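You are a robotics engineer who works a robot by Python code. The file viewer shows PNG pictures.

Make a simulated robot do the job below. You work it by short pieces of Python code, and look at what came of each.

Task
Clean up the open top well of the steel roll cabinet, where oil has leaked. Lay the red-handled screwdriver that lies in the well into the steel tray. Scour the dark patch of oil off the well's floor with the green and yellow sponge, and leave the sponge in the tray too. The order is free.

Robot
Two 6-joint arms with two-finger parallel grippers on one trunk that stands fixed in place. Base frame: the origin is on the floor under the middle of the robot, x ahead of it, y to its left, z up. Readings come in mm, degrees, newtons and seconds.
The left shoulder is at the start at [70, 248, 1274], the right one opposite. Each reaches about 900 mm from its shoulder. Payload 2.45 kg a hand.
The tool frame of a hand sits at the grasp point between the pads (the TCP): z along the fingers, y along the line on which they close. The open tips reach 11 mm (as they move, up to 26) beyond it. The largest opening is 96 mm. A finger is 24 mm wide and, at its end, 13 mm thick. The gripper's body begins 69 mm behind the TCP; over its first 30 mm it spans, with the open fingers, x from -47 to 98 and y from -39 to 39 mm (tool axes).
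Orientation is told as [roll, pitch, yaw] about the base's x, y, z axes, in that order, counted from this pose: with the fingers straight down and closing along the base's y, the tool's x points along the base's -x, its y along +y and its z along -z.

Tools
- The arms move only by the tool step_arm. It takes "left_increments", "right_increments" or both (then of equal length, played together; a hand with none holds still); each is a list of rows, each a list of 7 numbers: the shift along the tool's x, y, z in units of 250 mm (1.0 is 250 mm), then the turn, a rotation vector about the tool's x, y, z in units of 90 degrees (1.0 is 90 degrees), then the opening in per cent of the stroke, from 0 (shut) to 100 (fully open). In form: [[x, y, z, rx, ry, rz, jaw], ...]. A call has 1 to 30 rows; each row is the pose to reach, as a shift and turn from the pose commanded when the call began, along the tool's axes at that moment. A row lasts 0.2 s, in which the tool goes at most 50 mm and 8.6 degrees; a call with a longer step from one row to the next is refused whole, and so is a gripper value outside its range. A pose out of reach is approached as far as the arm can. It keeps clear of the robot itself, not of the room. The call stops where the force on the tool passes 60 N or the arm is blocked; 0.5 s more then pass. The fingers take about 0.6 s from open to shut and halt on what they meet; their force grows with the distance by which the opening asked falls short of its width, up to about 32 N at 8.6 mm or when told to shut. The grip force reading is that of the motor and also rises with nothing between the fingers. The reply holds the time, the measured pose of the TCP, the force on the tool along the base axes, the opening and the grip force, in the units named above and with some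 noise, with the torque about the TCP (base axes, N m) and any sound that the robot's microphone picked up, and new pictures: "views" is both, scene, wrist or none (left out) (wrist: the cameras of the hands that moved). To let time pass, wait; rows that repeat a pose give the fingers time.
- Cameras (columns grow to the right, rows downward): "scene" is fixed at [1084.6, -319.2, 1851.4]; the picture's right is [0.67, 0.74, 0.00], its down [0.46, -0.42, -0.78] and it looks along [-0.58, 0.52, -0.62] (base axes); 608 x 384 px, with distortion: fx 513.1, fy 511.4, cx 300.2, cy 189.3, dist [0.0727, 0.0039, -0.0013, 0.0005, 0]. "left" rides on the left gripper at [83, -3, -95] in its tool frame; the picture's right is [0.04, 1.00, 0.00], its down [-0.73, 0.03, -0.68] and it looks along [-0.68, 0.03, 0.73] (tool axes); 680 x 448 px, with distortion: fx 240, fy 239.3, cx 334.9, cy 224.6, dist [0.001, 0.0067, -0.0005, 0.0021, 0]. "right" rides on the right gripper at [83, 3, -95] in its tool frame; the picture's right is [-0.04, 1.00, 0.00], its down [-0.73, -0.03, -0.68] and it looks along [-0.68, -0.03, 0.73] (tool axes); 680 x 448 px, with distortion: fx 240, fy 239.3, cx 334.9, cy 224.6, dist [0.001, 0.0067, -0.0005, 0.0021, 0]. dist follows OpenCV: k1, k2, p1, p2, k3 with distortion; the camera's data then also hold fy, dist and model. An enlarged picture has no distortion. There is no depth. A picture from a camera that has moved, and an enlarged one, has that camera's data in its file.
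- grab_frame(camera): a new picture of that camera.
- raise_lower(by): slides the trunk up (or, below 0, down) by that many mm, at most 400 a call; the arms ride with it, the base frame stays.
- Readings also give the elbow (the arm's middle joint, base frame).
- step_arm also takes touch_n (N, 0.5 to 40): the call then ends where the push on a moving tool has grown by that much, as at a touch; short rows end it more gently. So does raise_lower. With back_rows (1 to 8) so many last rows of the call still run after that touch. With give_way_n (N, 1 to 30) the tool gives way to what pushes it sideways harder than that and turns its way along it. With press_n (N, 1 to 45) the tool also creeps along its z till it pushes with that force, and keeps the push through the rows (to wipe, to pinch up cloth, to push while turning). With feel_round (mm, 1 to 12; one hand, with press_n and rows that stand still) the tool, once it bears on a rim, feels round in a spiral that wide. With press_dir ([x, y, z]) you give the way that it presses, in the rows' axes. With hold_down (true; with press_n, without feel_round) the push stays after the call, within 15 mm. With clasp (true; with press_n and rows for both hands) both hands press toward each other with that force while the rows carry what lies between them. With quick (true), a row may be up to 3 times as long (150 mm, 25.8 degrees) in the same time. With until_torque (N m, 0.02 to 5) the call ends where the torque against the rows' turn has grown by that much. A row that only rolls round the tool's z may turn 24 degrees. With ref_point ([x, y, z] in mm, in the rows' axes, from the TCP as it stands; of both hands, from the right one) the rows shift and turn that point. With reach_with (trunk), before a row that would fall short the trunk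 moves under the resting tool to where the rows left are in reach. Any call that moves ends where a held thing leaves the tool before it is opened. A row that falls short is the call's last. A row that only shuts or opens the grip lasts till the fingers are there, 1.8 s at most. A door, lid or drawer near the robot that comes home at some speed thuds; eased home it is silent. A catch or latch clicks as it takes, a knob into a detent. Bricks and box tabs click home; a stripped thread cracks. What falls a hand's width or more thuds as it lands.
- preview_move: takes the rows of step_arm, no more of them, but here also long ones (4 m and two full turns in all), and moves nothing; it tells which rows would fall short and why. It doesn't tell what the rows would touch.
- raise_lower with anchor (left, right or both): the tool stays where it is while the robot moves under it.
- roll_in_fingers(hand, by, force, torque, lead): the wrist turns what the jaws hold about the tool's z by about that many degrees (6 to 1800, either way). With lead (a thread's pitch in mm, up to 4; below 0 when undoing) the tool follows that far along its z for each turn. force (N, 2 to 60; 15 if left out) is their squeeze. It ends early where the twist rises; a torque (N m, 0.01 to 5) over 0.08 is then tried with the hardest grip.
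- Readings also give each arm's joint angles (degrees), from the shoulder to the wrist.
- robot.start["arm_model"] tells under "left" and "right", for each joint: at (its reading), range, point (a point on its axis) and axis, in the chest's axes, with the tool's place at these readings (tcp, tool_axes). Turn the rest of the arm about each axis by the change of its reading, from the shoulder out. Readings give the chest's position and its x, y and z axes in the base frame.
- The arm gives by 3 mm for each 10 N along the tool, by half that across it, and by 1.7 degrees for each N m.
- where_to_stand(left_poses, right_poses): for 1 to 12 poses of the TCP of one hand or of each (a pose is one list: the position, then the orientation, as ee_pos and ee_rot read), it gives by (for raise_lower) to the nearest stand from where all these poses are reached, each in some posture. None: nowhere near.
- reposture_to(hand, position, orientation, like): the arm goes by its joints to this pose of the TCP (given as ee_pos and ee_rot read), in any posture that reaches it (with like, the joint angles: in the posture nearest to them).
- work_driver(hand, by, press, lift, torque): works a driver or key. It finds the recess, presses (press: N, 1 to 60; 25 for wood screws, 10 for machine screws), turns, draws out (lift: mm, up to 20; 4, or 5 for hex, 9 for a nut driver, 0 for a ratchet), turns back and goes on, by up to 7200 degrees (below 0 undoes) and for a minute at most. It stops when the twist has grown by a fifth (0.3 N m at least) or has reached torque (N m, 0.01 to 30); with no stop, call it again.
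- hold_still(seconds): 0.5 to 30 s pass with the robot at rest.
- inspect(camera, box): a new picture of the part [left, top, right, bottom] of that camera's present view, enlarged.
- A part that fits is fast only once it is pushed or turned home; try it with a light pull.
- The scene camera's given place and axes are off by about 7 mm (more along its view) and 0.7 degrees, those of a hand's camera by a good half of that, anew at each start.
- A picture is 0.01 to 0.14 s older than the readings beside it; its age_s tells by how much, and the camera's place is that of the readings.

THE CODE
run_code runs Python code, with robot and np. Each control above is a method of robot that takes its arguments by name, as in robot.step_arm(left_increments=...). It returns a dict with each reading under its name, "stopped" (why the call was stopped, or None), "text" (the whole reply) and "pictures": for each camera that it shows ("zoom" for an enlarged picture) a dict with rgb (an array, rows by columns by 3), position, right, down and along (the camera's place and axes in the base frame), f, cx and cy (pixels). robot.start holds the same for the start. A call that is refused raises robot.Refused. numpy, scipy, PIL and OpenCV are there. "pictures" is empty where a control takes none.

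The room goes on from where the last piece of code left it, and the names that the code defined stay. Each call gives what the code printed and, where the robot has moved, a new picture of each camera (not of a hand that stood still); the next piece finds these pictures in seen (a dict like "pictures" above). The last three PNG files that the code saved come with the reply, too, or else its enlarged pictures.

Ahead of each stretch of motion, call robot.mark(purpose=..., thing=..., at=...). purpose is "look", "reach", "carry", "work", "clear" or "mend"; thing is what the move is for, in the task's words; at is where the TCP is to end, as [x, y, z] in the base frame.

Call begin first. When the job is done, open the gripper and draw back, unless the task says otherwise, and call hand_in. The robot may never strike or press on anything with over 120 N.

Request:
begin()

```text
The code runs in /workdir/runs/start0.
time_s: 0.0
left_ee_pos: [563.9, 247.6, 1267.0]
left_ee_rot: [0.0, 0.1, 0.0]
left_force: [-0.2, 0.8, -0.8]
left_ft_torque: [0.01, 0.01, 0.0]
left_width: 96.2
left_grip_force: 0.0
left_joint angles: [152.8, 0.0, 0.0, 91.0, 0.0, -61.6, 0.0]
left_elbow: [268.0, 248.6, 1593.4]
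right_ee_pos: [563.8, -247.4, 1322.5]
right_ee_rot: [-0.1, 0.2, 0.0]
right_force: [0.4, -0.3, 0.3]
right_ft_torque: [-0.04, 0.0, -0.04]
right_width: 96.1
right_grip_force: 0.1
right_joint angles: [155.6, 0.0, 0.0, 84.4, 0.0, -71.0, 0.0]
right_elbow: [252.1, -250.4, 1604.1]
trunk travel left (down, up): [-759.0, 81.0]
chest position: [4.0, -0.2, 1274.7]
chest axes: [[1.0, 0.0, -0.0037], [0.0, 1.0, 0.0], [0.0037, 0.0, 1.0]]
at 0 s; pictures: scene, right, left
```

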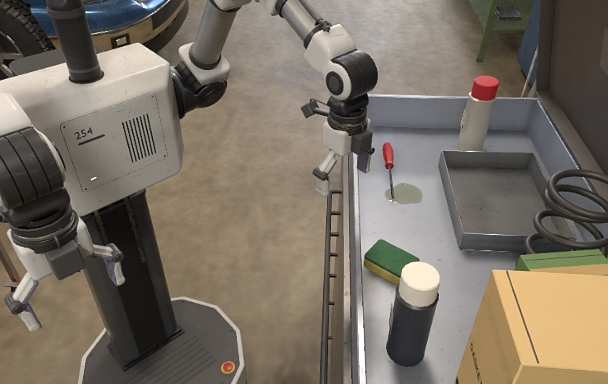

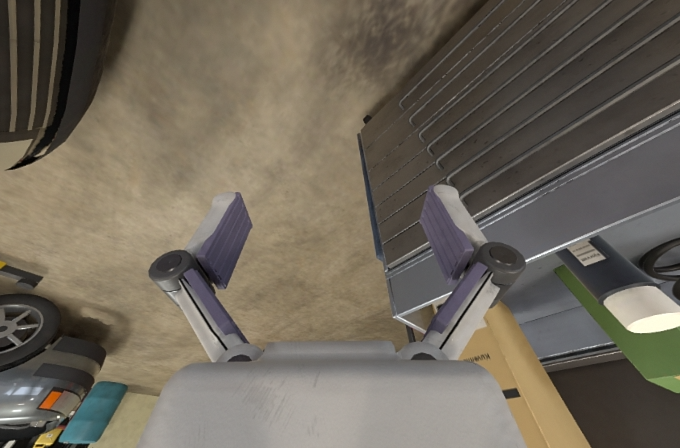

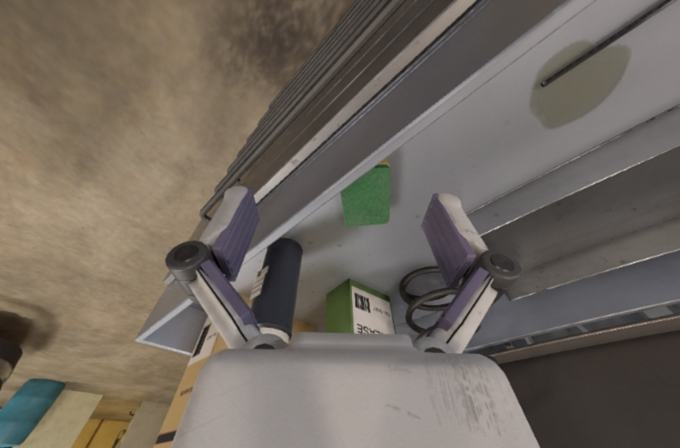

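```python
from PIL import Image
import cv2
st=robot.start
print(st.keys())
for k,p in st['pictures'].items():
    print(k,{a:b for a,b in p.items() if a!='rgb'})
print(st['arm_model'])
z1=robot.inspect(camera='scene',box=[340,70,608,260])
z2=robot.inspect(camera='scene',box=[340,200,540,384])
z3=robot.inspect(camera='scene',box=[360,130,460,220])
for z in (z1,z2,z3):
    print({a:b for a,b in z['pictures']['zoom'].items() if a!='rgb'}, z['pictures']['zoom']['rgb'].shape)
```

```text
dict_keys(['stopped', 'text', 'time_s', 'left_ee_pos', 'left_ee_rot', 'left_force', 'left_ft_torque', 'left_width', 'left_grip_force', 'left_joint angles', 'left_elbow', 'right_ee_pos', 'right_ee_rot', 'right_force', 'right_ft_torque', 'right_width', 'right_grip_force', 'right_joint angles', 'right_elbow', 'trunk travel left (down, up)', 'chest position', 'chest axes', 'pictures', 'arm_model'])
scene {'position': array([1084.6, -319.2, 1851.4]), 'right': array([0.6685, 0.7437, 0.    ]), 'down': array([ 0.4648, -0.4178, -0.7806]), 'along': array([-0.5806,  0.5218, -0.625 ]), 'f': 513.1, 'cx': 300.2, 'cy': 189.3, 'fy': 511.4, 'dist': array([ 0.0727,  0.0039, -0.0013,  0.0005,  0.    ]), 'model': 'radial', 'age_s': 0.104}
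right {'position': array([ 481.7, -244.6, 1419.4]), 'right': array([4.010e-02, 9.992e-01, 3.000e-04]), 'down': array([ 0.7336, -0.0296,  0.6788]), 'along': array([ 0.6783, -0.027 , -0.7342]), 'f': 240.0, 'cx': 334.9, 'cy': 224.6, 'fy': 239.3, 'dist': array([ 0.001 ,  0.0067, -0.0005,  0.0021,  0.    ]), 'model': 'radial', 'age_s': 0.094}
left {'position': array([ 481.1,  245. , 1359.9]), 'right': array([-3.760e-02,  9.993e-01,  4.000e-04]), 'down': array([0.7338, 0.0274, 0.6789]), 'along': array([ 0.6783,  0.0258, -0.7343]), 'f': 240.0, 'cx': 334.9, 'cy': 224.6, 'fy': 239.3, 'dist': array([ 0.001 ,  0.0067, -0.0005,  0.0021,  0.    ]), 'model': 'radial', 'age_s': 0.091}
{'left': {'at': [152.77, 0.01, 0.0, 91.0, 0.0, -61.62, 0.0], 'range': [[-66.0, 170.0], [-23.0, 147.0], [0.0, 0.0], [2.0, 144.0], [-164.0, 164.0], [-115.0, 115.0], [-172.0, 172.0]], 'point': [[65.2, 175.9, 0.5], [65.2, 248.2, 0.5], [116.4, 248.2, 100.9], [263.5, 248.2, 321.2], [366.0, 248.2, 301.8], [552.8, 248.2, 202.4], [553.2, 248.2, 147.4]], 'axis': [[0.0, -1.0, 0.0], [-0.8909, 0.0, 0.4542], [0.0, 0.0, 0.0], [0.0, 1.0, -0.0001], [-0.8828, 0.0, 0.4697], [0.0, -1.0, 0.0], [-0.0064, 0.0, 1.0]], 'slides': [False, False, False, False, False, False, False], 'tcp': [554.2, 248.2, -4.2], 'tool_axes': [[-1.0, 0.0, -0.0064], [0.0, 1.0, 0.0], [0.0064, 0.0, -1.0]]}, 'right': {'at': [155.56, 0.0, 0.0, 84.43, 0.0, -70.97, 0.0], 'range': [[-66.0, 170.0], [-23.0, 147.0], [0.0, 0.0], [2.0, 144.0], [-164.0, 164.0], [-115.0, 115.0], [-172.0, 172.0]], 'point': [[65.2, -175.9, 0.5], [65.2, -248.3, 0.5], [111.5, -248.3, 103.3], [247.7, -248.3, 330.5], [352.0, -248.3, 328.0], [552.5, -248.3, 260.2], [552.8, -248.3, 205.2]], 'axis': [[0.0, -1.0, 0.0], [0.9119, 0.0, -0.4104], [0.0, 0.0, 0.0], [0.0, 1.0, 0.0001], [0.9474, 0.0,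 -0.32], [0.0, -1.0, 0.0], [0.0065, 0.0, -1.0]], 'slides': [False, False, False, False, False, False, False], 'tcp': [553.8, -248.3, 53.6], 'tool_axes': [[-1.0, 0.0, -0.0065], [0.0, 1.0, 0.0], [0.0065, 0.0, -1.0]]}}
{'position': array([1084.6, -319.2, 1851.4]), 'right': array([0.6685, 0.7437, 0.    ]), 'down': array([ 0.4648, -0.4178, -0.7806]), 'along': array([-0.5806,  0.5218, -0.625 ]), 'f': 1037.8, 'cx': -14.1, 'cy': 240.7, 'age_s': 0.104} (384, 608, 3)
{'position': array([1084.6, -319.2, 1851.4]), 'right': array([0.6685, 0.7437, 0.    ]), 'down': array([ 0.4648, -0.4178, -0.7806]), 'along': array([-0.5806,  0.5218, -0.625 ]), 'f': 1077.8, 'cx': 14.8, 'cy': -22.5, 'age_s': 0.104} (384, 608, 3)
{'position': array([1084.6, -319.2, 1851.4]), 'right': array([0.6685, 0.7437, 0.    ]), 'down': array([ 0.4648, -0.4178, -0.7806]), 'along': array([-0.5806,  0.5218, -0.625 ]), 'f': 2187.5, 'cx': -161.4, 'cy': 252.8, 'age_s': 0.104} (384, 608, 3)
at 0 s; pictures: 002_zoom.png, 003_zoom.png, 004_zoom.png
```

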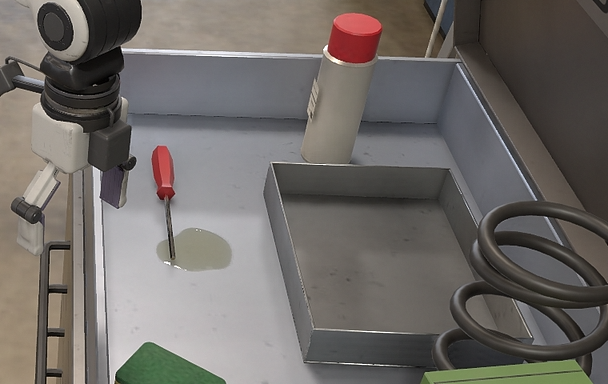

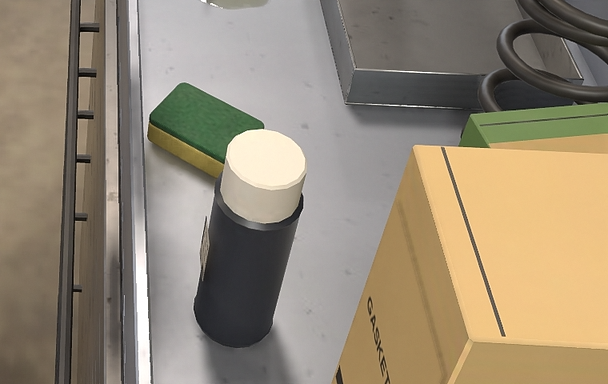

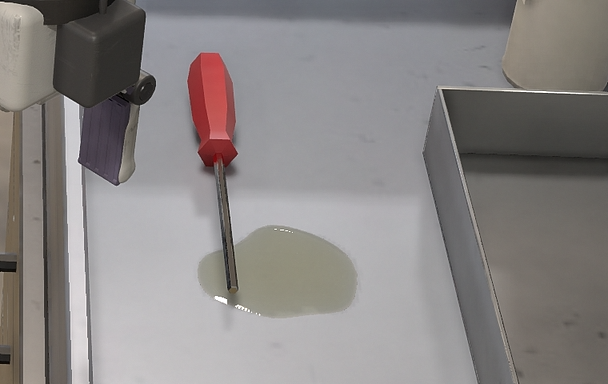

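```python
Z={'s1':z1['pictures']['zoom'],'s2':z2['pictures']['zoom'],'s3':z3['pictures']['zoom']}
Z['l1']=robot.inspect(camera='left',box=[300,130,440,240])['pictures']['zoom']
Z['l2']=robot.inspect(camera='left',box=[480,0,680,150])['pictures']['zoom']
Z['l3']=robot.inspect(camera='left',box=[380,90,680,380])['pictures']['zoom']
for k in ('l1','l2','l3'):
    print({a:b for a,b in Z[k].items() if a!='rgb'}, Z[k]['rgb'].shape)
```

```text
{'position': array([ 481.1,  245. , 1359.9]), 'right': array([-3.760e-02,  9.993e-01,  4.000e-04]), 'down': array([0.7338, 0.0274, 0.6789]), 'along': array([ 0.6783,  0.0258, -0.7343]), 'f': 977.3, 'cx': 198.0, 'cy': 386.2, 'age_s': 0.091} (449, 680, 3)
{'position': array([ 481.1,  245. , 1359.9]), 'right': array([-3.760e-02,  9.993e-01,  4.000e-04]), 'down': array([0.7338, 0.0274, 0.6789]), 'along': array([ 0.6783,  0.0258, -0.7343]), 'f': 719.1, 'cx': -340.5, 'cy': 664.8, 'age_s': 0.091} (449, 680, 3)
{'position': array([ 481.1,  245. , 1359.9]), 'right': array([-3.760e-02,  9.993e-01,  4.000e-04]), 'down': array([0.7338, 0.0274, 0.6789]), 'along': array([ 0.6783,  0.0258, -0.7343]), 'f': 371.4, 'cx': 152.9, 'cy': 208.2, 'age_s': 0.091} (449, 680, 3)
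at 0 s; pictures: 005_zoom.png, 006_zoom.png, 007_zoom.png
```

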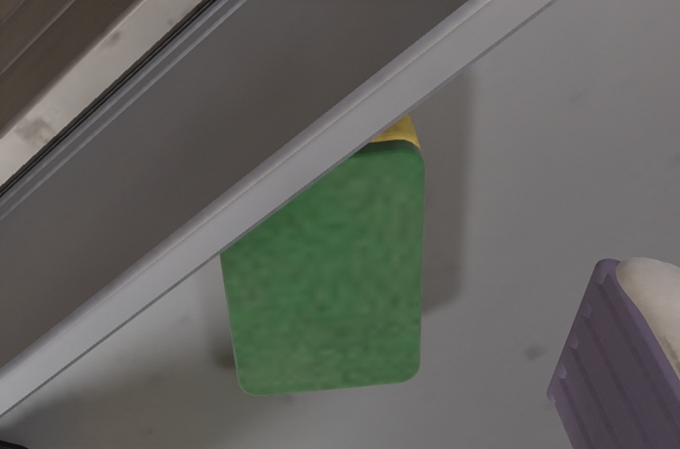

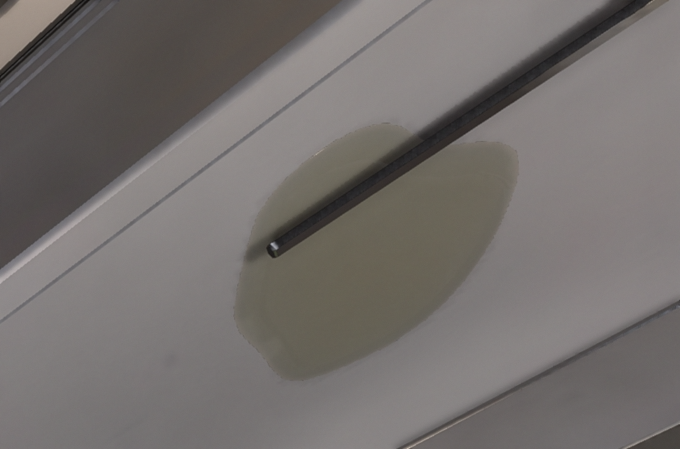

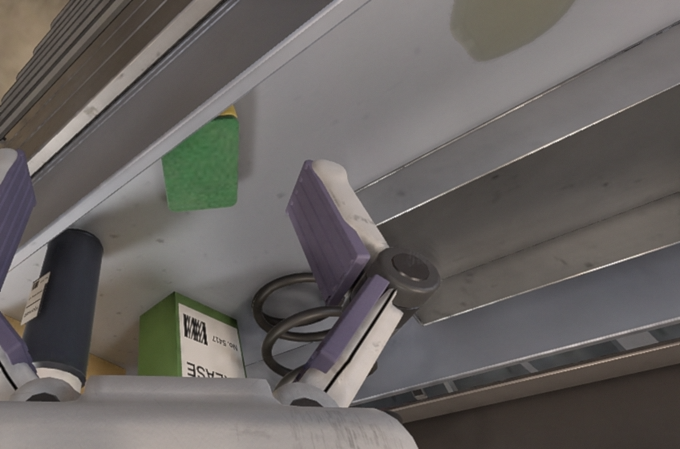

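```python
def ray(p,u,v):
    if 'dist' in p:
        K=np.array([[p['f'],0,p['cx']],[0,p['fy'],p['cy']],[0,0,1]])
        x,y=cv2.undistortPoints(np.array([[[u,v]]],float),K,np.array(p['dist'],float))[0,0]
    else:
        x=(u-p['cx'])/p['f']; y=(v-p['cy'])/p['f']
    d=p['along']+x*p['right']+y*p['down']
    return np.array(p['position'],float),d/np.linalg.norm(d)
def tri(*rs):
    A=np.zeros((3,3));b=np.zeros(3)
    for o,d in rs:
        M=np.eye(3)-np.outer(d,d);A+=M;b+=M@o
    X=np.linalg.solve(A,b)
    return X.round(1),[round(float(np.linalg.norm(np.cross(X-o,d))),1) for o,d in rs]
def onz(p,u,v,z):
    o,d=ray(p,u,v); return (o+d*(z-o[2])/d[2]).round(1)
def proj(p,X):
    r=np.array(X,float)-p['position']; c=np.array([r@p['right'],r@p['down'],r@p['along']])
    if 'dist' in p:
        K=np.array([[p['f'],0,p['cx']],[0,p['fy'],p['cy']],[0,0,1]])
        return cv2.projectPoints(c[None],np.zeros(3),np.zeros(3),K,np.array(p['dist'],float))[0][0,0].round(1)
    return np.array([p['cx']+p['f']*c[0]/c[2],p['cy']+p['f']*c[1]/c[2]]).round(1)
print('tip',tri(ray(Z['s3'],233,290),ray(Z['l2'],272,250)))
print('sponge corner a',tri(ray(Z['s2'],183,81),ray(Z['l1'],424,148)))
print('sponge corner b',tri(ray(Z['s2'],266,122),ray(Z['l1'],420,380)))
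print('tray corner far-near',tri(ray(Z['s2'],583,79),ray(Z['l3'],423,324)))
Z['s4']=robot.inspect(camera='scene',box=[350,225,440,295])['pictures']['zoom']
Z['s5']=robot.inspect(camera='scene',box=[430,135,590,265])['pictures']['zoom']
Z['r1']=robot.inspect(camera='right',box=[480,130,680,350])['pictures']['zoom']
```

```text
tip (array([ 537.6,  463.1, 1078.5]), [2.3, 2.3])
sponge corner a (array([ 622.6,  318.2, 1102.6]), [1.8, 1.8])
sponge corner b (array([ 713.1,  334.1, 1103.6]), [1.4, 1.4])
tray corner far-near (array([ 890.8,  599.7, 1116.9]), [0.4, 0.4])
at 0 s; pictures: 008_zoom.png, 009_zoom.png, 010_zoom.png
```

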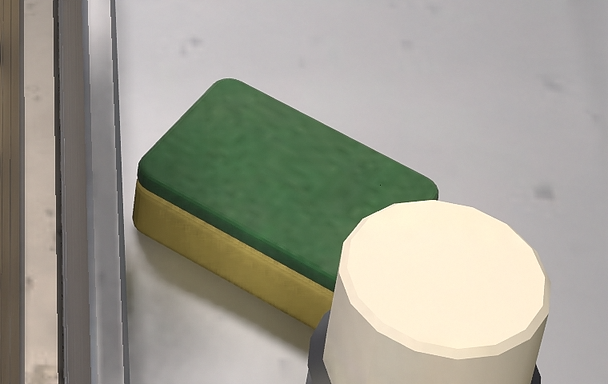

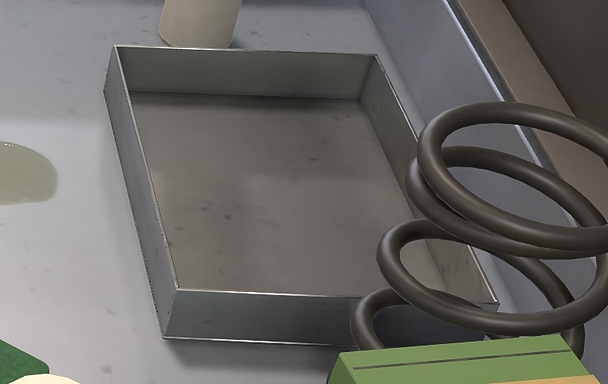

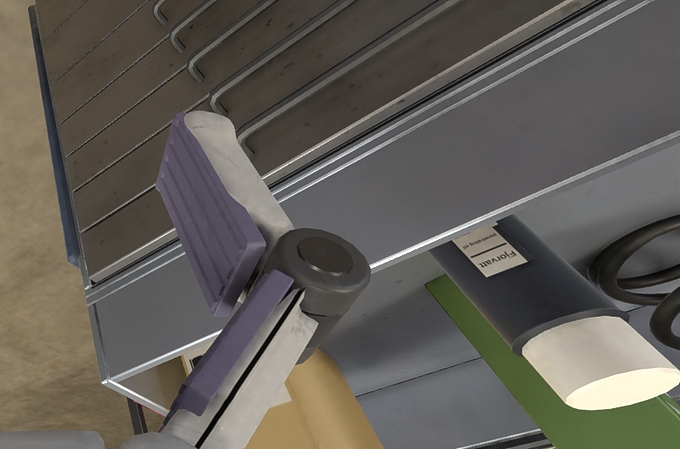

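```python
zf=1073
print('sponge top',[onz(Z['s4'],*q,1103) for q in [(226,73),(133,170),(444,186),(335,283)]])
print('sponge top L',[onz(Z['l1'],*q,1103) for q in [(425,147),(420,380),(240,397),(221,255)]])
print('sponge bottom',[onz(Z['s4'],*q,zf) for q in [(130,226),(315,327)]])
print('tray rim',[onz(Z['s5'],*q,1117) for q in [(113,45),(376,55),(498,303),(177,289)]])
print('tray bottom',[onz(Z['s5'],*q,zf) for q in [(104,92),(360,99),(164,338)]])
print('driver',[onz(Z['s3'],*q,zf+13) for q in [(209,62),(212,95),(217,152)]], onz(Z['s3'],233,290,1080))
print('oil',[onz(Z['s3'],*q,zf) for q in [(198,272),(215,250),(275,226),(320,237),(357,270),(345,308),(280,318),(220,303)]])
print('oil L',[onz(Z['l2'],*q,zf) for q in [(235,310),(255,215),(320,152),(390,123),(440,143),(505,142),(518,165),(480,255),(400,335),(290,380)]])
print('white can base',onz(Z['s1'],326,152,zf))
print('dark can base',onz(Z['s2'],233,318,zf))
# front rim
S=st['pictures']['scene'];L=st['pictures']['left'];R=st['pictures']['right']
for z in (1130,1150,1170,1190):
    print(z,'scene',onz(S,351,170,z),onz(S,361,380,z),'L',onz(Z['l1'],0,410,z),onz(Z['l1'],535,0,z),'R',onz(Z['r1'],105,383,z),onz(Z['r1'],679,133,z))
```

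```text
sponge top [array([ 622.6,  320.5, 1103. ]), array([ 633.5,  256.7, 1103. ]), array([ 714.5,  334.9, 1103. ]), array([ 717.9,  269. , 1103. ])]
sponge top L [array([ 620.9,  316.7, 1103. ]), array([ 712.5,  332.9, 1103. ]), array([ 723.2,  269.4, 1103. ]), array([ 661.3,  259.2, 1103. ])]
sponge bottom [array([ 634.2,  257.7, 1073. ]), array([ 711.8,  270.9, 1073. ])]
tray rim [array([ 522.6,  663.1, 1117. ]), array([ 680.5,  816.4, 1117. ]), array([ 890.5,  600.2, 1117. ]), array([ 733.8,  446.9, 1117. ])]
tray bottom [array([ 527.1,  656.5, 1073. ]), array([ 681. ,  812.4, 1073. ]), array([ 736. ,  442.7, 1073. ])]
driver [array([ 386.5,  621.1, 1086. ]), array([ 411.6,  594.5, 1086. ]), array([ 452.6,  551. , 1086. ])] [ 538.1  464.9 1080. ]
oil [array([ 509.7,  469.6, 1073. ]), array([ 503.1,  492. , 1073. ]), array([ 511.7,  534.9, 1073. ]), array([ 535.6,  546.1, 1073. ]), array([ 568.4,  537.7, 1073. ]), array([ 584.6,  506. , 1073. ]), array([ 566.1,  472.6, 1073. ]), array([ 535.7,  457.9, 1073. ])]
oil L [array([ 557.9,  462.9, 1073. ]), array([ 527.7,  452.1, 1073. ]), array([ 509.5,  462.7, 1073. ]), array([ 501.2,  480. , 1073. ]), array([ 505.7,  500.1, 1073. ]), array([ 504.6,  521. , 1073. ]), array([ 510.5,  530.5, 1073. ]), array([ 536.7,  539.5, 1073. ]), array([ 564.3,  531.1, 1073. ]), array([ 582.6,  499.9, 1073. ])]
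white can base [ 525.1  797.9 1073. ]
dark can base [ 818.1  163.4 1073. ]
1130 scene [ 440.2  421.  1130. ] [ 823.5   39.9 1130. ] L [ 706.5  188.6 1130. ] [ 567.2  327.5 1130. ] R [1078.8 -115.8 1130. ] [ 710.6  249.  1130. ]
1150 scene [ 458.1  400.5 1150. ] [ 830.7   30.  1150. ] L [ 686.9  193.5 1150. ] [ 559.7  320.3 1150. ] R [1037.5 -124.7 1150. ] [ 694.8  214.9 1150. ]
1170 scene [ 475.9  380.  1170. ] [ 838.   20. 1170.] L [ 667.3  198.4 1170. ] [ 552.2  313.1 1170. ] R [ 996.2 -133.6 1170. ] [ 679.   180.8 1170. ]
1190 scene [ 493.8  359.4 1190. ] [ 845.2   10.1 1190. ] L [ 647.7  203.3 1190. ] [ 544.7  305.9 1190. ] R [ 955.  -142.5 1190. ] [ 663.2  146.6 1190. ]
at 0 s; pictures: none, as the robot has not moved
```

```python
from scipy.spatial.transform import Rotation as Rot, Slerp
from scipy.interpolate import PchipInterpolator
R0=np.diag([-1.,1,-1])
def Rm(rpy): return Rot.from_euler('xyz',rpy,degrees=True).as_matrix()@R0
def uv(u,v,z): return np.array([(u-v)/2**.5,(u+v)/2**.5,z])
def touv(p): return np.array([(p[0]+p[1])/2**.5,(p[1]-p[0])/2**.5,p[2]]).round(1)
cmd=np.array(list(st['left_ee_pos'])+list(st['left_ee_rot'])+[96.])
def torows(P,c=None):
    c=cmd if c is None else c
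    Rc=Rm(c[3:6]);rows=[]
    for q in P:
        d=Rc.T@(q[:3]-c[:3])/250
        r=Rot.from_matrix(Rc.T@Rm(q[3:6])).as_rotvec(degrees=True)/90
        rows.append([float(a) for a in (*d,*r,np.clip(q[6]/96*100,0,100))])
    return rows
def path(W,vmax=38,wmax=7,c=None,nmin=2):
    c=cmd if c is None else c
    W=np.array([c]+[list(w) for w in W],float)
    def cost(a,b): return max(np.linalg.norm(a[:3]-b[:3])/vmax,np.degrees(Rot.from_matrix(Rm(a[3:6]).T@Rm(b[3:6])).magnitude())/wmax,1e-3)
    s=np.r_[0,np.cumsum([cost(W[i],W[i+1]) for i in range(len(W)-1)])]
    f=PchipInterpolator(s,W,axis=0)
    for n in range(nmin,200):
        t=np.linspace(0,1,n+1); e=0.45*t+0.55*(3*t**2-2*t**3)
        P=f(e*s[-1])
        if max(cost(P[i],P[i+1]) for i in range(n))<=1: return P[1:]
def show(r):
    print({k:r[k] for k in r if k.startswith('left') or k in('stopped','time_s','chest position')})
    for l in r['text'].splitlines():
        if not l.startswith(('left_','right_','time_s','chest','trunk')): print('  >',l)
def go(P,**kw):
    global cmd,last
    r=robot.step_arm(left_increments=torows(P),**kw); last=r
    if r['stopped'] or 'press_n' in kw:
        cmd=np.array(list(r['left_ee_pos'])+list(r['left_ee_rot'])+[P[-1][6]])
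    else: cmd=np.array(P[-1],float)
    show(r); return r
for name,p in [('drv',[*uv(710.5,118,1102),0,-10,-46]),('drvplace',[*uv(912,35,1104),0,-10,0]),('sponge',[673,295,1105,0,0,9.5]),('wipe',[*uv(770,-90,1100),0,0,-45]),
               ('spl0',[*uv(898,-65,1107),0,0,10]),('spl3',[*uv(898,-65,1107),0,-3,25]),('spl6',[*uv(898,-65,1107),0,-6,25]),('spl9',[*uv(898,-65,1107),0,-9,25])]:
    p=[float(a) for a in p]
    print(name,np.round(p),robot.where_to_stand(left_poses=[p])['text'])
    print('   ',robot.preview_move(left_increments=torows([np.array(p+[60])]))['text'])
Z['h']=robot.inspect(camera='scene',box=[280,70,400,200])['pictures']['zoom']
```

```text
drv [ 419.  586. 1102.    0.  -10.  -46.] by: None
    left hand would fall short: row 1 (row 1: joint 1 at its end (1 is at the shoulder); short by 77.0 mm and 9.0 degrees; no clear posture reaches the last pose from here; it does with the tool turned by [-10.0, 11.0, -3.0] degrees about the base axes; with reach_with the robot looks for a place from which the rows are in reach)
drvplace [ 620.  670. 1104.    0.  -10.    0.] by: None
    every row is in reach
sponge [ 673.  295. 1105.    0.    0.   10.] by: 0.0
    every row is in reach
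wipe [ 608.  481. 1100.    0.    0.  -45.] by: 0.0
    every row is in reach
spl0 [ 681.  589. 1107.    0.    0.   10.] by: None
    left hand would fall short: row 1 (row 1: the arm is stretched; short by 13.0 mm and 0.0 degrees; no clear posture reaches the last pose from here; it does with the tool turned by [25.0, -17.0, 0.0] degrees about the base axes; with reach_with the robot looks for a place from which the rows are in reach)
spl3 [ 681.  589. 1107.    0.   -3.   25.] by: None
    every row is in reach
spl6 [ 681.  589. 1107.    0.   -6.   25.] by: None
    every row is in reach
spl9 [ 681.  589. 1107.    0.   -9.   25.] by: None
    every row is in reach
at 0 s; pictures: scene, 027_zoom.png
```

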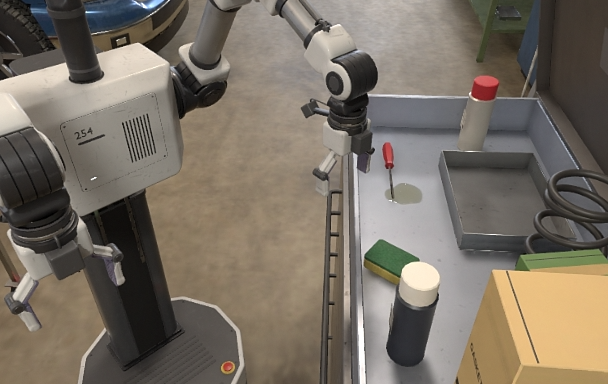

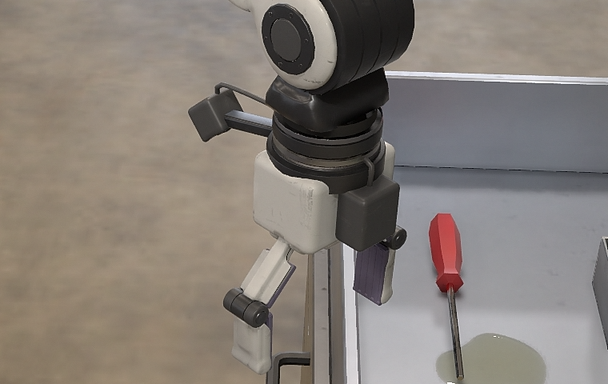

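```python
from scipy.optimize import least_squares
M=st['arm_model']['left']
CA=np.array(st['chest axes']).T; CP=np.array(st['chest position'])
def fk(q,dz=0,full=False):
    Rr=np.eye(3);t=np.zeros(3);pts=[]
    for i in range(7):
        a=np.array(M['axis'][i],float);p=np.array(M['point'][i],float)
        pts.append(Rr@p+t)
        if np.linalg.norm(a)<.5: continue
        Ri=Rot.from_rotvec(a/np.linalg.norm(a)*np.radians(q[i]-M['at'][i])).as_matrix()
        t=t+Rr@(p-Ri@p);Rr=Rr@Ri
    w=lambda x:CA@x+CP+[0,0,dz]
    P=w(Rr@np.array(M['tcp'])+t);Ro=CA@Rr@np.array(M['tool_axes']).T
    return (P,Ro,[w(x) for x in pts]) if full else (P,Ro)
print(fk(st['left_joint angles']))
idx=[0,1,3,4,5,6]
def ik(p,q0,dz=0):
    Rt=Rm(p[3:6])
    def f(x):
        q=np.zeros(7);q[idx]=x;P,Ro=fk(q,dz)
        return np.r_[P-p[:3],200*Rot.from_matrix(Rt.T@Ro).as_rotvec()]
    s=least_squares(f,np.array(q0,float)[idx]);q=np.zeros(7);q[idx]=s.x
    return q.round(1),round(float(np.linalg.norm(s.fun)),1)
q0=st['left_joint angles']
for dz in (0,70):
  for roll in (0,10,-10):
    for pitch in (-10,0,10,20):
        p=np.array([*uv(710.5,118,1102),roll,pitch,-46])
        q,e=ik(p,q0,dz); print(dz,roll,pitch,q,e,fk(q,dz,True)[2][3].round())
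```

```text
(array([ 558.25991836,  247.9619606 , 1268.70576083]), array([[-1.00002094e+00,  7.97668819e-05,  3.57269033e-03],
       [ 8.03220757e-05,  9.99999985e-01,  1.54955973e-04],
       [-3.57267792e-03,  1.55239825e-04, -1.00002093e+00]]))
0 0 -10 [185.4  90.    0.   98.  -82.9 -89.9 -37.8] 12.0 [ 100.  624. 1278.]
0 0 0 [172.6  76.9   0.  101.  -78.5 -80.2 -35.1] 0.0 [ 111.  614. 1355.]
0 0 10 [160.3  63.6   0.  100.7 -73.6 -74.2 -33.4] 0.0 [ 155.  585. 1422.]
0 0 20 [152.2  54.5   0.   99.9 -71.6 -73.5 -31.1] 0.0 [ 198.  554. 1454.]
0 10 -10 [185.6  90.    0.  103.6 -91.3 -87.5 -31.4] 28.3 [ 100.  624. 1278.]
0 10 0 [185.4  90.    0.  107.7 -97.  -92.  -28.6] 8.2 [ 100.  624. 1278.]
0 10 10 [168.1  71.1   0.  109.  -89.7 -77.4 -24.5] 0.0 [ 125.  603. 1388.]
0 10 20 [157.3  58.6   0.  108.2 -85.9 -73.  -21.8] 0.0 [ 173.  569. 1444.]
0 -10 -10 [171.5  78.5   0.   92.  -64.5 -81.3 -47.1] 0.0 [ 111.  616. 1345.]
0 -10 0 [160.3  66.8   0.   92.2 -60.2 -76.5 -46. ] 0.0 [ 148.  593. 1404.]
0 -10 10 [152.7  58.4   0.   92.  -58.9 -75.8 -43.3] 0.0 [ 187.  568. 1436.]
0 -10 20 [146.4  51.4   0.   91.2 -58.7 -77.  -40.3] 0.0 [ 225.  542. 1453.]
70 0 -10 [173.4  90.    0.   98.  -84.3 -78.  -39.2] 11.5 [ 100.  624. 1341.]
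70 0 0 [161.   76.7   0.  100.9 -80.7 -68.8 -34.6] 0.0 [ 127.  614. 1417.]
70 0 10 [149.4  63.4   0.  100.6 -75.9 -63.6 -31.3] 0.0 [ 182.  584. 1474.]
70 0 20 [141.7  53.9   0.   99.5 -73.7 -63.6 -28. ] 0.0 [ 231.  552. 1500.]
70 10 -10 [173.1  90.    0.  103.6 -94.4 -75.1 -30.8] 27.7 [ 100.  624. 1341.]
70 10 0 [ 173.2   90.     0.   107.7 -100.9  -80.5  -26.8] 7.6 [ 100.  624. 1341.]
70 10 10 [156.   70.4   0.  108.7 -94.  -66.4 -20.2] 0.0 [ 149.  602. 1448.]
70 10 20 [145.8  57.7   0.  107.6 -90.1 -63.2 -16.2] 0.0 [ 208.  566. 1494.]
70 -10 -10 [159.1  77.6   0.   91.7 -63.1 -69.3 -50.5] 0.0 [ 127.  615. 1409.]
70 -10 0 [149.3  66.5   0.   92.1 -59.8 -65.7 -47.5] 0.0 [ 172.  593. 1458.]
70 -10 10 [ 205.4  121.9    0.    91.7 -120.9 -130.4  -43.3] 0.0 [ 182.  567. 1179.]
70 -10 20 [136.4  50.8   0.   90.6 -58.6 -67.4 -39.5] 0.0 [ 255.  539. 1496.]
at 0 s; pictures: none, as the robot has not moved
```

```python
plan=[('pre',[*uv(712,100,1185),-3,5,-46]),('grasp',[*uv(710.5,118,1102),-3,0,-46]),('lift',[*uv(725,112,1160),-3,0,-44]),('mid',[*uv(810,70,1175),0,0,-22]),('over',[*uv(898,35,1160),5,0,0]),('place',[*uv(900,35,1104),5,0,0]),('up',[*uv(890,30,1180),5,0,0]),
('sp pre',[670,300,1200,0,0,9.5]),('sp',[673,295,1105,0,0,9.5]),('w1',[*uv(700,30,1100),0,0,-45]),('w2',[*uv(770,-90,1100),0,0,-45]),('spo',[684,582,1170,0,-5,5]),('spl',[686,584,1108,2,-5,5])]
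for dz in (0,70):
    q=q0
    for n,p in plan:
        q,e=ik(np.array(p),q0,dz); print(dz,n,q,e,fk(q,dz,True)[2][3].round())
print(robot.where_to_stand(left_poses=[[float(a) for a in p] for n,p in plan[:12]])['text'])
```

```text
0 pre [165.8  57.3   0.   94.7 -59.5 -79.  -41.5] 0.0 [ 149.  564. 1464.]
0 grasp [168.4  73.1   0.   98.4 -72.5 -77.9 -38.3] 0.0 [ 122.  608. 1376.]
0 lift [ 220.   115.7    0.    93.1 -110.1 -133.2  -38.2] 0.0 [ 198.  587. 1170.]
0 mid [145.5  47.4   0.   70.5 -40.3 -69.7 -37.2] 0.0 [ 239.  525. 1467.]
0 over [118.7  37.2   0.   34.1 -21.6 -77.4 -29.7] 0.0 [ 347.  475. 1392.]
0 place [114.4  37.9   0.   36.7 -19.8 -71.1 -29.5] 0.0 [ 352.  479. 1369.]
0 up [122.3  36.8   0.   37.2 -23.4 -77.8 -28.1] 0.0 [ 340.  473. 1410.]
0 sp pre [131.2   5.5   0.   63.7  -3.9 -67.4   6.9] 0.0 [ 371.  284. 1498.]
0 sp [123.9   5.2   0.   67.5  -3.5 -56.4   7.1] 0.0 [ 397.  282. 1458.]
0 w1 [152.   50.9   0.  101.2 -56.5 -55.3 -34.4] 0.0 [ 208.  540. 1470.]
0 w2 [129.9  28.2   0.   73.8 -21.8 -54.6 -54.3] 0.0 [ 343.  426. 1464.]
0 spo [105.   28.9   0.   10.4  -5.2 -88.1 -23.4] 0.5 [ 395.  430. 1330.]
0 spl [106.8  29.2   0.   25.3  -8.3 -74.2 -21.6] 0.0 [ 392.  431. 1340.]
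70 pre [159.5  61.1   0.   97.4 -64.7 -71.9 -38.5] 0.0 [ 162.  577. 1504.]
70 grasp [157.   73.    0.   98.4 -74.  -66.7 -38.2] 0.0 [ 141.  607. 1434.]
70 lift [160.7  67.9   0.   95.  -67.1 -70.8 -39.9] 0.0 [ 145.  596. 1468.]
70 mid [139.3  49.1   0.   73.3 -40.8 -61.2 -36.4] 0.0 [ 253.  532. 1511.]
70 over [113.9  38.1   0.   38.5 -19.9 -68.9 -29. ] 0.0 [ 352.  480. 1436.]
70 place [107.   37.9   0.   36.6 -15.9 -64.7 -30.4] 0.0 [ 362.  479. 1402.]
70 up [118.2  37.9   0.   42.5 -22.5 -69.  -27. ] 0.0 [ 345.  479. 1458.]
70 sp pre [126.4   5.7   0.   67.7  -4.  -58.7   7. ] 0.0 [ 389.  285. 1542.]
70 sp [117.3   5.2   0.   67.6  -3.1 -49.7   6.9] 0.0 [ 416.  282. 1489.]
70 w1 [142.   50.8   0.  101.1 -58.8 -45.6 -32.9] 0.0 [ 240.  539. 1513.]
70 w2 [122.4  28.2   0.   73.7 -20.1 -47.3 -55.4] 0.0 [ 365.  426. 1496.]
70 spo [106.3  29.8   0.   25.6  -6.2 -74.1 -22.6] 0.0 [ 391.  435. 1407.]
70 spl [100.4  29.3   0.   25.8  -5.2 -67.9 -22.3] 0.0 [ 397.  432. 1374.]
by: None
at 0 s; pictures: scene
```

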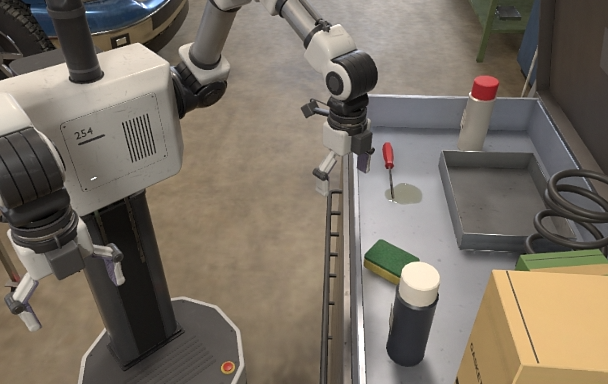

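```python
pre=[*uv(712,105,1178),-3,4,-46,58]
robot.mark(purpose='reach',thing='red-handled screwdriver',at=[float(a) for a in uv(710.5,118,1102)])
r=robot.raise_lower(by=70,anchor='left'); show(r)
cmd=np.array(list(r['left_ee_pos'])+list(r['left_ee_rot'])+[96.])
P=path([[*uv(680,-40,1245),-2,3,-28,72],pre])
pv=robot.preview_move(left_increments=torows(P))['text'];print(len(P),pv)
if 'every row' in pv: go(P)
```

```text
{'stopped': None, 'time_s': 1.6, 'left_ee_pos': [564.4, 249.3, 1265.2], 'left_ee_rot': [0.0, 0.2, 0.0], 'left_force': [-0.3, -0.2, 0.7], 'left_ft_torque': [-0.02, -0.01, -0.03], 'left_width': 96.2, 'left_grip_force': 0.1, 'left_joint angles': [147.6, 0.0, 0.0, 96.7, 0.0, -50.8, 0.0], 'left_elbow': [298.8, 248.4, 1646.2], 'chest position': [6.0, -1.1, 1345.1]}
13 every row is in reach
{'stopped': None, 'time_s': 4.7, 'left_ee_pos': [428.1, 577.2, 1176.6], 'left_ee_rot': [-2.8, 3.6, -46.0], 'left_force': [1.6, 0.7, -0.2], 'left_ft_torque': [0.0, 0.01, 0.0], 'left_width': 57.5, 'left_grip_force': 0.2, 'left_joint angles': [163.1, 65.6, 0.0, 99.3, -68.6, -73.9, -36.9], 'left_elbow': [146.9, 591.2, 1483.0], "left joints allow a turn about the tool's z of": [130.0, -210.0], 'chest position': [4.9, 2.0, 1344.6]}
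  > left joints allow a turn about the tool's z of: [130.0, -210.0]
at 5 s; pictures: scene, right, left
```

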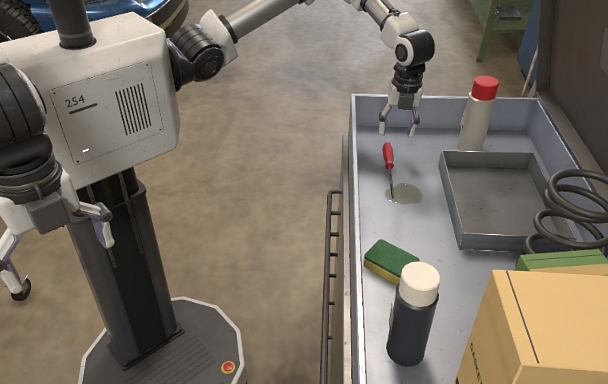

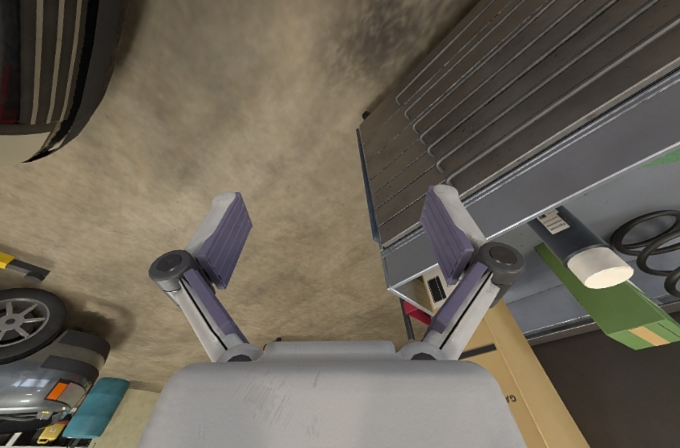

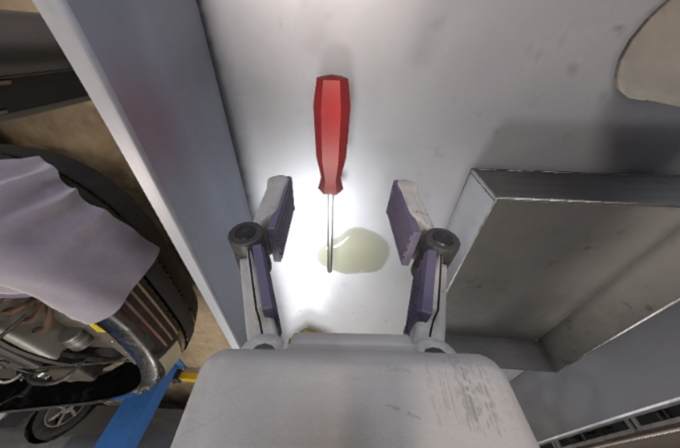

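```python
L1=seen['left']
Z['m1']=robot.inspect(camera='left',box=[270,65,400,205])['pictures']['zoom']
Z['m2']=robot.inspect(camera='left',box=[295,210,410,290])['pictures']['zoom']
Z['m3']=robot.inspect(camera='left',box=[430,150,680,390])['pictures']['zoom']
```

```text
at 5 s; pictures: 035_zoom.png, 036_zoom.png, 037_zoom.png
```

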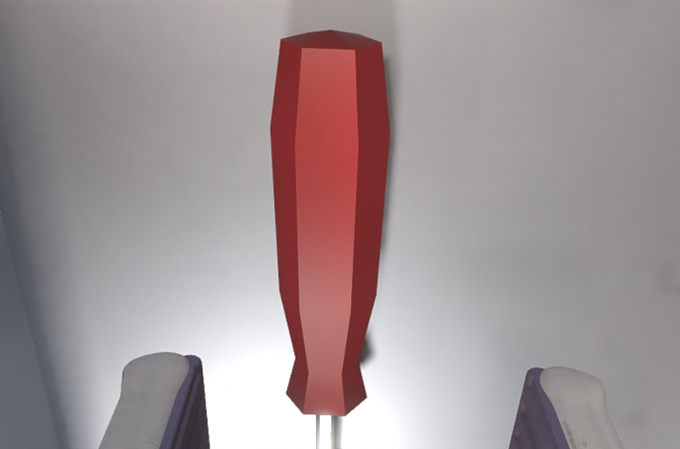

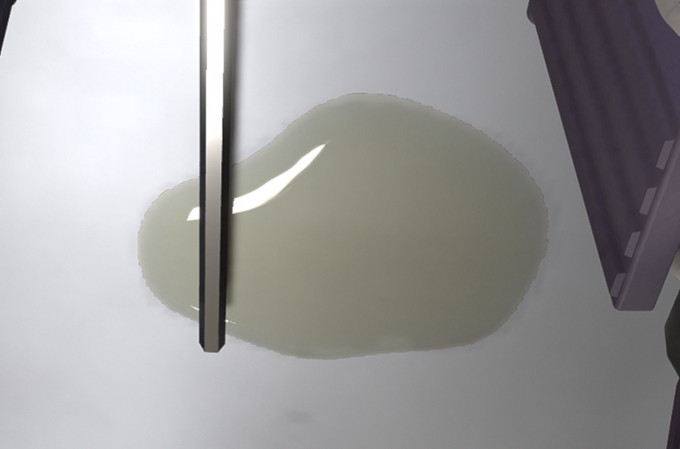

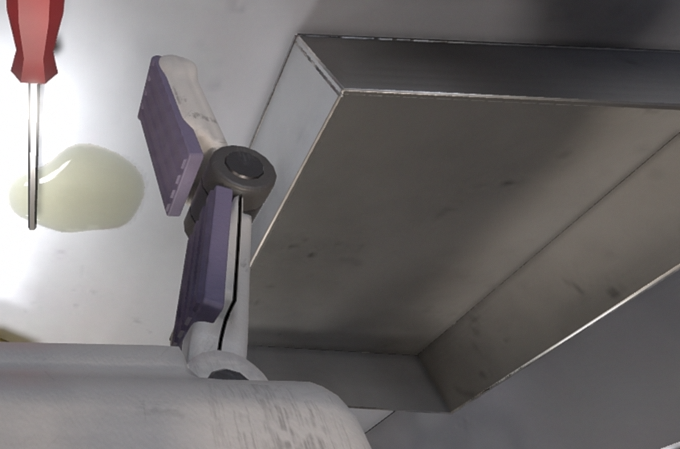

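```python
def T(n,*rs):
    X,e=tri(*rs);print(n,X,touv(X),e);return X
T('tip LL',ray(Z['m2'],212,347),ray(Z['l2'],272,250))
T('tip SL',ray(Z['m2'],212,347),ray(Z['s3'],233,290))
T('tray rim NL',ray(Z['m3'],342,91),ray(Z['s3'],440,88))
T('tray foot NL',ray(Z['m3'],298,34),ray(Z['s3'],423,153))
T('tray rim FR',ray(Z['m3'],450,412),ray(Z['s5'],498,303),ray(Z['l3'],423,324))
T('tray rim FR LL',ray(Z['m3'],450,412),ray(Z['l3'],423,324))
T('collar L',ray(Z['m1'],286,394),ray(Z['s3'],197,152))
T('collar R',ray(Z['m1'],367,397),ray(Z['s3'],238,152))
T('end top L',ray(Z['m1'],302,48),ray(Z['s3'],201,53))
T('end top R',ray(Z['m1'],355,49),ray(Z['s3'],219,53))
for z in (1083,1087):
    print(z,[touv(onz(Z['m1'],*q,z)) for q in [(280,39),(382,42),(270,131),(390,134),(279,292),(377,294),(286,394),(367,397)]])
for z in (1070,1073):
    print('oil',[touv(onz(Z['m2'],*q,z))[:2] for q in [(138,245),(190,178),(270,140),(360,93),(480,135),(549,220),(490,338),(320,358),(180,318)]])
print('wall foot',touv(onz(L1,197,0,1072)),touv(onz(L1,247,205,1072)))
```

```text
tip LL [ 537.1  459.1 1080.6] [ 704.4  -55.2 1080.6] [0.7, 0.7]
tip SL [ 538.3  461.4 1082.1] [ 706.9  -54.4 1082.1] [1.9, 1.9]
tray rim NL [ 528.1  650.6 1122.3] [ 833.5   86.6 1122.3] [4.3, 4.3]
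tray foot NL [ 526.2  651.3 1074.8] [ 832.6   88.5 1074.8] [3.1, 3.1]
tray rim FR [ 889.2  595.  1119. ] [1049.5 -208.  1119. ] [3.0, 2.7, 2.4]
tray rim FR LL [ 883.1  592.7 1120.7] [1043.5 -205.3 1120.7] [0.5, 0.5]
collar L [ 443.5  540.1 1086.8] [ 695.5   68.3 1086.8] [2.1, 2.1]
collar R [ 460.   557.1 1087.2] [ 719.2   68.7 1087.2] [2.7, 2.7]
end top L [ 386.8  606.6 1099.9] [ 702.4  155.4 1099.9] [2.8, 2.8]
end top R [ 394.4  614.4 1100. ] [ 713.3  155.6 1100. ] [3.1, 3.1]
1083 [array([ 693.4,  155. , 1083. ]), array([ 715.6,  155.1, 1083. ]), array([ 690.6,  136.5, 1083. ]), array([ 718.6,  136.9, 1083. ]), array([ 691.7,   97.3, 1083. ]), array([ 717.6,   97.9, 1083. ]), array([ 693. ,   66.4, 1083. ]), array([ 716.6,   66.6, 1083. ])]
1087 [array([ 693.8,  155.6, 1087. ]), array([ 715.6,  155.7, 1087. ]), array([ 691.1,  137.5, 1087. ]), array([ 718.5,  137.8, 1087. ]), array([ 692.3,   99. , 1087. ]), array([ 717.6,   99.6, 1087. ]), array([ 693.5,   68.7, 1087. ]), array([ 716.5,   68.9, 1087. ])]
oil [array([687.6, -35.2]), array([699.1, -14.1]), array([715.6,  -2.3]), array([733. ,  11.5]), array([758.2,   2. ]), array([776., -21.]), array([769., -60.]), array([730.2, -70.4]), array([696.9, -58.8])]
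oil [array([688. , -32.1]), array([699.4, -11.2]), array([7.156e+02, 4.000e-01]), array([732.8,  13.9]), array([757.5,   4.6]), array([775.1, -18.1]), array([768.2, -56.6]), array([729.9, -66.8]), array([697.1, -55.4])]
wall foot [ 617.   192.8 1072. ] [ 616.    35.2 1072. ]
at 5 s; pictures: none, as the robot has not moved
```

```python
Pm=np.array(last['left_ee_pos']);Rr=Rm(last['left_ee_rot'])
Z['s6']=robot.inspect(camera='scene',box=[360,95,440,180])['pictures']['zoom']
for sy in(-1,1):
    for sx in (12,-12):
        X=Pm+Rr@np.array([sx,sy*57.5/2,22.5]); print(sy,sx,'m1',proj(Z['m1'],X),'s6',proj(Z['s6'],X))
```

```text
-1 12 m1 [169.8 340.7] s6 [211.5 163. ]
-1 -12 m1 [183.4 449.8] s6 [213.4 188.6]
1 12 m1 [499.3 352.4] s6 [314.5 171. ]
1 -12 m1 [477.3 459.2] s6 [317.8 196.8]
at 5 s; pictures: 038_zoom.png
```

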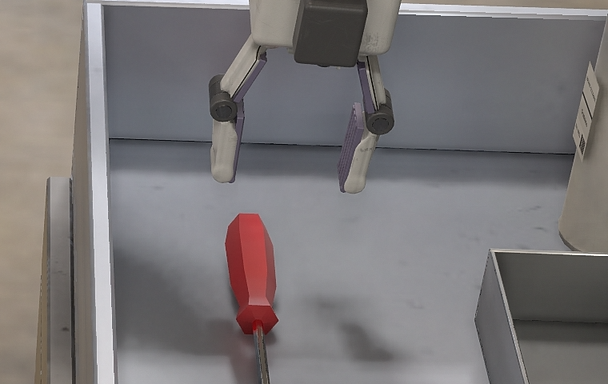

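```python
def corr(p,x):
    B=np.array([p['right'],p['down'],p['along']]).T
    q=dict(p);q['position']=p['position']+B@x[:3]
    B2=B@Rot.from_rotvec(np.radians(x[3:6])).as_matrix()
    q['right'],q['down'],q['along']=B2.T;return q
obs={'tip':[('m2',212,347),('l2',272,250),('s3',233,290)],
'rimNL':[('m3',342,91),('s3',440,88)],'footNL':[('m3',298,34),('s3',423,153)],
'rimFR':[('m3',450,412),('s5',498,303),('l3',423,324)],
'colL':[('m1',286,394),('s3',197,152)],'colR':[('m1',367,397),('s3',238,152)],
'endL':[('m1',302,48),('s3',201,53)],'endR':[('m1',355,49),('s3',219,53)],
'spA':[('s4',226,73),('l1',425,147)],'spB':[('s4',444,186),('l1',420,380)]}
known=[('m1',(11,-28.75,22),201,358),('m1',(11,28.75,22),528,371),('s6',(-11,-28.75,22),234,182),('s6',(-11,28.75,22),340,192),('m2',(-11,28.75,22),528,17)]
names=list(obs)
def cam(k,x): return corr(Z[k],x[:6] if k[0]=='s' else x[6:12])
def pj(p,X):
    r=X-p['position'];d=r@p['along'];return np.array([r@p['right']/d*p['f']+p['cx'],r@p['down']/d*p['f']+p['cy']]),d/p['f']
def res(x):
    o=[x[:12]/np.array([7,7,10,.6,.6,.6,3.5,3.5,4.5,.35,.35,.35])]
    for i,n in enumerate(names):
        for k,a,b in obs[n]:
            q,s=pj(cam(k,x),x[12+3*i:15+3*i]);o.append((q-[a,b])*s/1.0)
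    for k,t,a,b in known:
        q,s=pj(cam(k,x),Pm+Rr@np.array(t));o.append((q-[a,b])*s/np.array([.7,1.5]))
    return np.concatenate(o)
x0=np.r_[np.zeros(12),np.concatenate([tri(*[ray(Z[k],a,b) for k,a,b in obs[n]])[0] for n in names])]
sol=least_squares(res,x0);xs,xl=sol.x[:6],sol.x[6:12]
print(xs.round(2),xl.round(2),sol.cost)
for i,n in enumerate(names): print(n,sol.x[12+3*i:15+3*i].round(1),touv(sol.x[12+3*i:15+3*i]))
print([touv(onz(corr(Z['m1'],xl),*q,1085)) for q in [(280,39),(382,42),(270,131),(390,134),(279,292),(377,294),(286,394),(367,397)]])
```

```text
[-1.69  1.95  1.15 -0.08 -0.39 -0.33] [-5.23 -1.75 -2.32  0.09 -0.02 -0.  ] 4.501436728098642
tip [ 533.7  455.  1079. ] [ 699.1  -55.6 1079. ]
rimNL [ 521.2  646.3 1120.3] [ 825.5   88.5 1120.3]
footNL [ 519.4  647.3 1072.3] [ 825.    90.5 1072.3]
rimFR [ 883.6  590.3 1118.6] [1042.2 -207.4 1118.6]
colL [ 437.4  534.4 1082.4] [ 687.2   68.6 1082.4]
colR [ 453.9  551.8 1083.1] [ 711.1   69.2 1083.1]
endL [ 379.   602.2 1094. ] [ 693.9  157.9 1094. ]
endR [ 386.7  610.2 1094.3] [ 704.9  158.1 1094.3]
spA [ 618.6  311.7 1102.3] [ 657.8 -217.  1102.3]
spB [ 710.   327.5 1102.3] [ 733.7 -270.5 1102.3]
[array([ 688.2,  158.1, 1085. ]), array([ 710.2,  158.3, 1085. ]), array([ 685.4,  139.8, 1085. ]), array([ 713.2,  140.1, 1085. ]), array([ 686.5,  100.8, 1085. ]), array([ 712.3,  101.4, 1085. ]), array([ 687.8,   70.1, 1085. ]), array([ 711.1,   70.4, 1085. ])]
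at 5 s; pictures: none, as the robot has not moved
```

```python
g=[*uv(700.3,116,1102),-3,0,-45,52]
robot.mark(purpose='reach',thing='red-handled screwdriver',at=[float(a) for a in g[:3]])
P=path([[*uv(702,114,1135),-3,1,-45.2,55],g],vmax=22)
pv=robot.preview_move(left_increments=torows(P))['text'];print(len(P),pv, ik(np.array(g),last['left_joint angles'],70))
if 'every row' in pv:
    r=go(P,views='wrist')
    print(touv(r['left_ee_pos']))
```

```text
5 every row is in reach (array([159.8,  75.5,   0. , 100.8, -77. , -69.1, -34.7]), 0.0)
{'stopped': None, 'time_s': 7.0, 'left_ee_pos': [411.0, 576.6, 1102.3], 'left_ee_rot': [-3.0, 0.1, -45.3], 'left_force': [0.7, -0.3, 0.9], 'left_ft_torque': [0.0, 0.0, 0.01], 'left_width': 53.6, 'left_grip_force': 0.0, 'left_joint angles': [163.7, 79.1, 0.0, 102.4, -80.5, -73.3, -33.1], 'left_elbow': [120.8, 615.3, 1405.9], "left joints allow a turn about the tool's z of": [140.0, -200.0], 'chest position': [5.0, 1.6, 1344.6]}
  > left joints allow a turn about the tool's z of: [140.0, -200.0]
[ 698.3  117.1 1102.3]
at 7 s; pictures: scene, left
```

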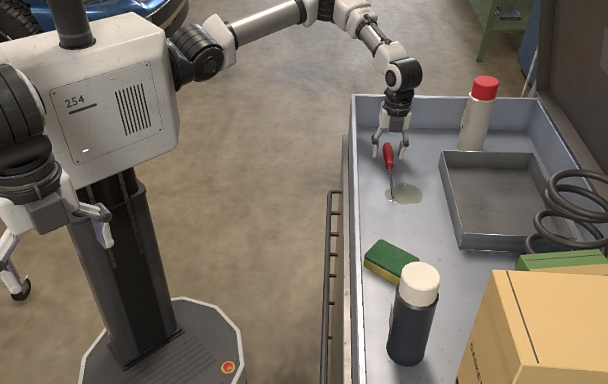

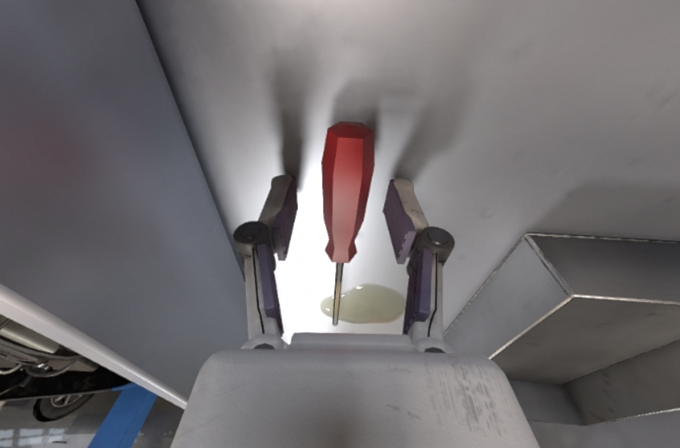

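```python
L2=seen['left']
Z['n1']=robot.inspect(camera='left',box=[260,110,430,280])['pictures']['zoom']
C=lambda k: corr(Z[k],xs if k[0]=='s' else xl)
T('foot',ray(corr(L2,xl),526,234),ray(C('m3'),298,34))
T('rim',ray(corr(L2,xl),572,295),ray(C('m3'),342,91))
```

```text
foot [ 518.2  646.8 1074.7] [ 823.8   90.9 1074.7] [0.7, 0.7]
rim [ 521.2  645.9 1119.7] [ 825.3   88.2 1119.7] [0.1, 0.1]
at 7 s; pictures: 042_zoom.png
```

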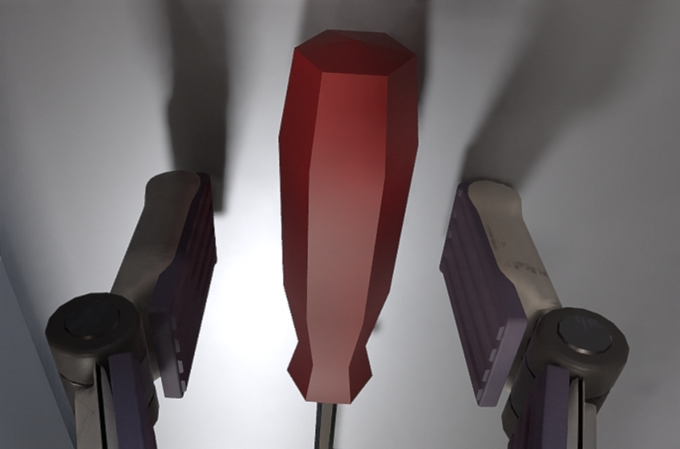

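```python
for n,a,b in [('bulgeL',(279,138),(270,131)),('bulgeR',(418,145),(390,134)),('midL',(283,284),(279,292)),('midR',(389,289),(377,294))]:
    T(n,ray(C('n1'),*a),ray(C('m1'),*b))
q=cmd.copy();q[6]=13
r=go([q],views='wrist')
```

```text
bulgeL [ 386.1  582.4 1080.9] [ 684.8  138.8 1080.9] [0.1, 0.1]
bulgeR [ 405.9  602.6 1081. ] [ 713.1  139.1 1081. ] [0.1, 0.1]
midL [ 415.2  554.6 1079.9] [ 685.8   98.6 1079.9] [0.2, 0.2]
midR [ 433.4  573.6 1079.8] [ 712.1   99.1 1079.8] [0.3, 0.3]
{'stopped': None, 'time_s': 7.7, 'left_ee_pos': [411.0, 574.8, 1102.3], 'left_ee_rot': [-3.1, -0.3, -45.2], 'left_force': [-1.2, 0.3, 1.0], 'left_mean force': [-0.34, 0.27, 0.74], 'left_ft_torque': [0.01, -0.01, 0.0], 'left_width': 27.1, 'left_grip_force': 32.1, 'left_joint angles': [165.0, 80.3, 0.0, 102.4, -81.1, -74.5, -33.2], 'left_elbow': [117.1, 618.0, 1396.8], "left joints allow a turn about the tool's z of": [140.0, -200.0], 'chest position': [3.9, 2.0, 1345.4]}
  > left joints allow a turn about the tool's z of: [140.0, -200.0]
at 8 s; pictures: scene, left
```

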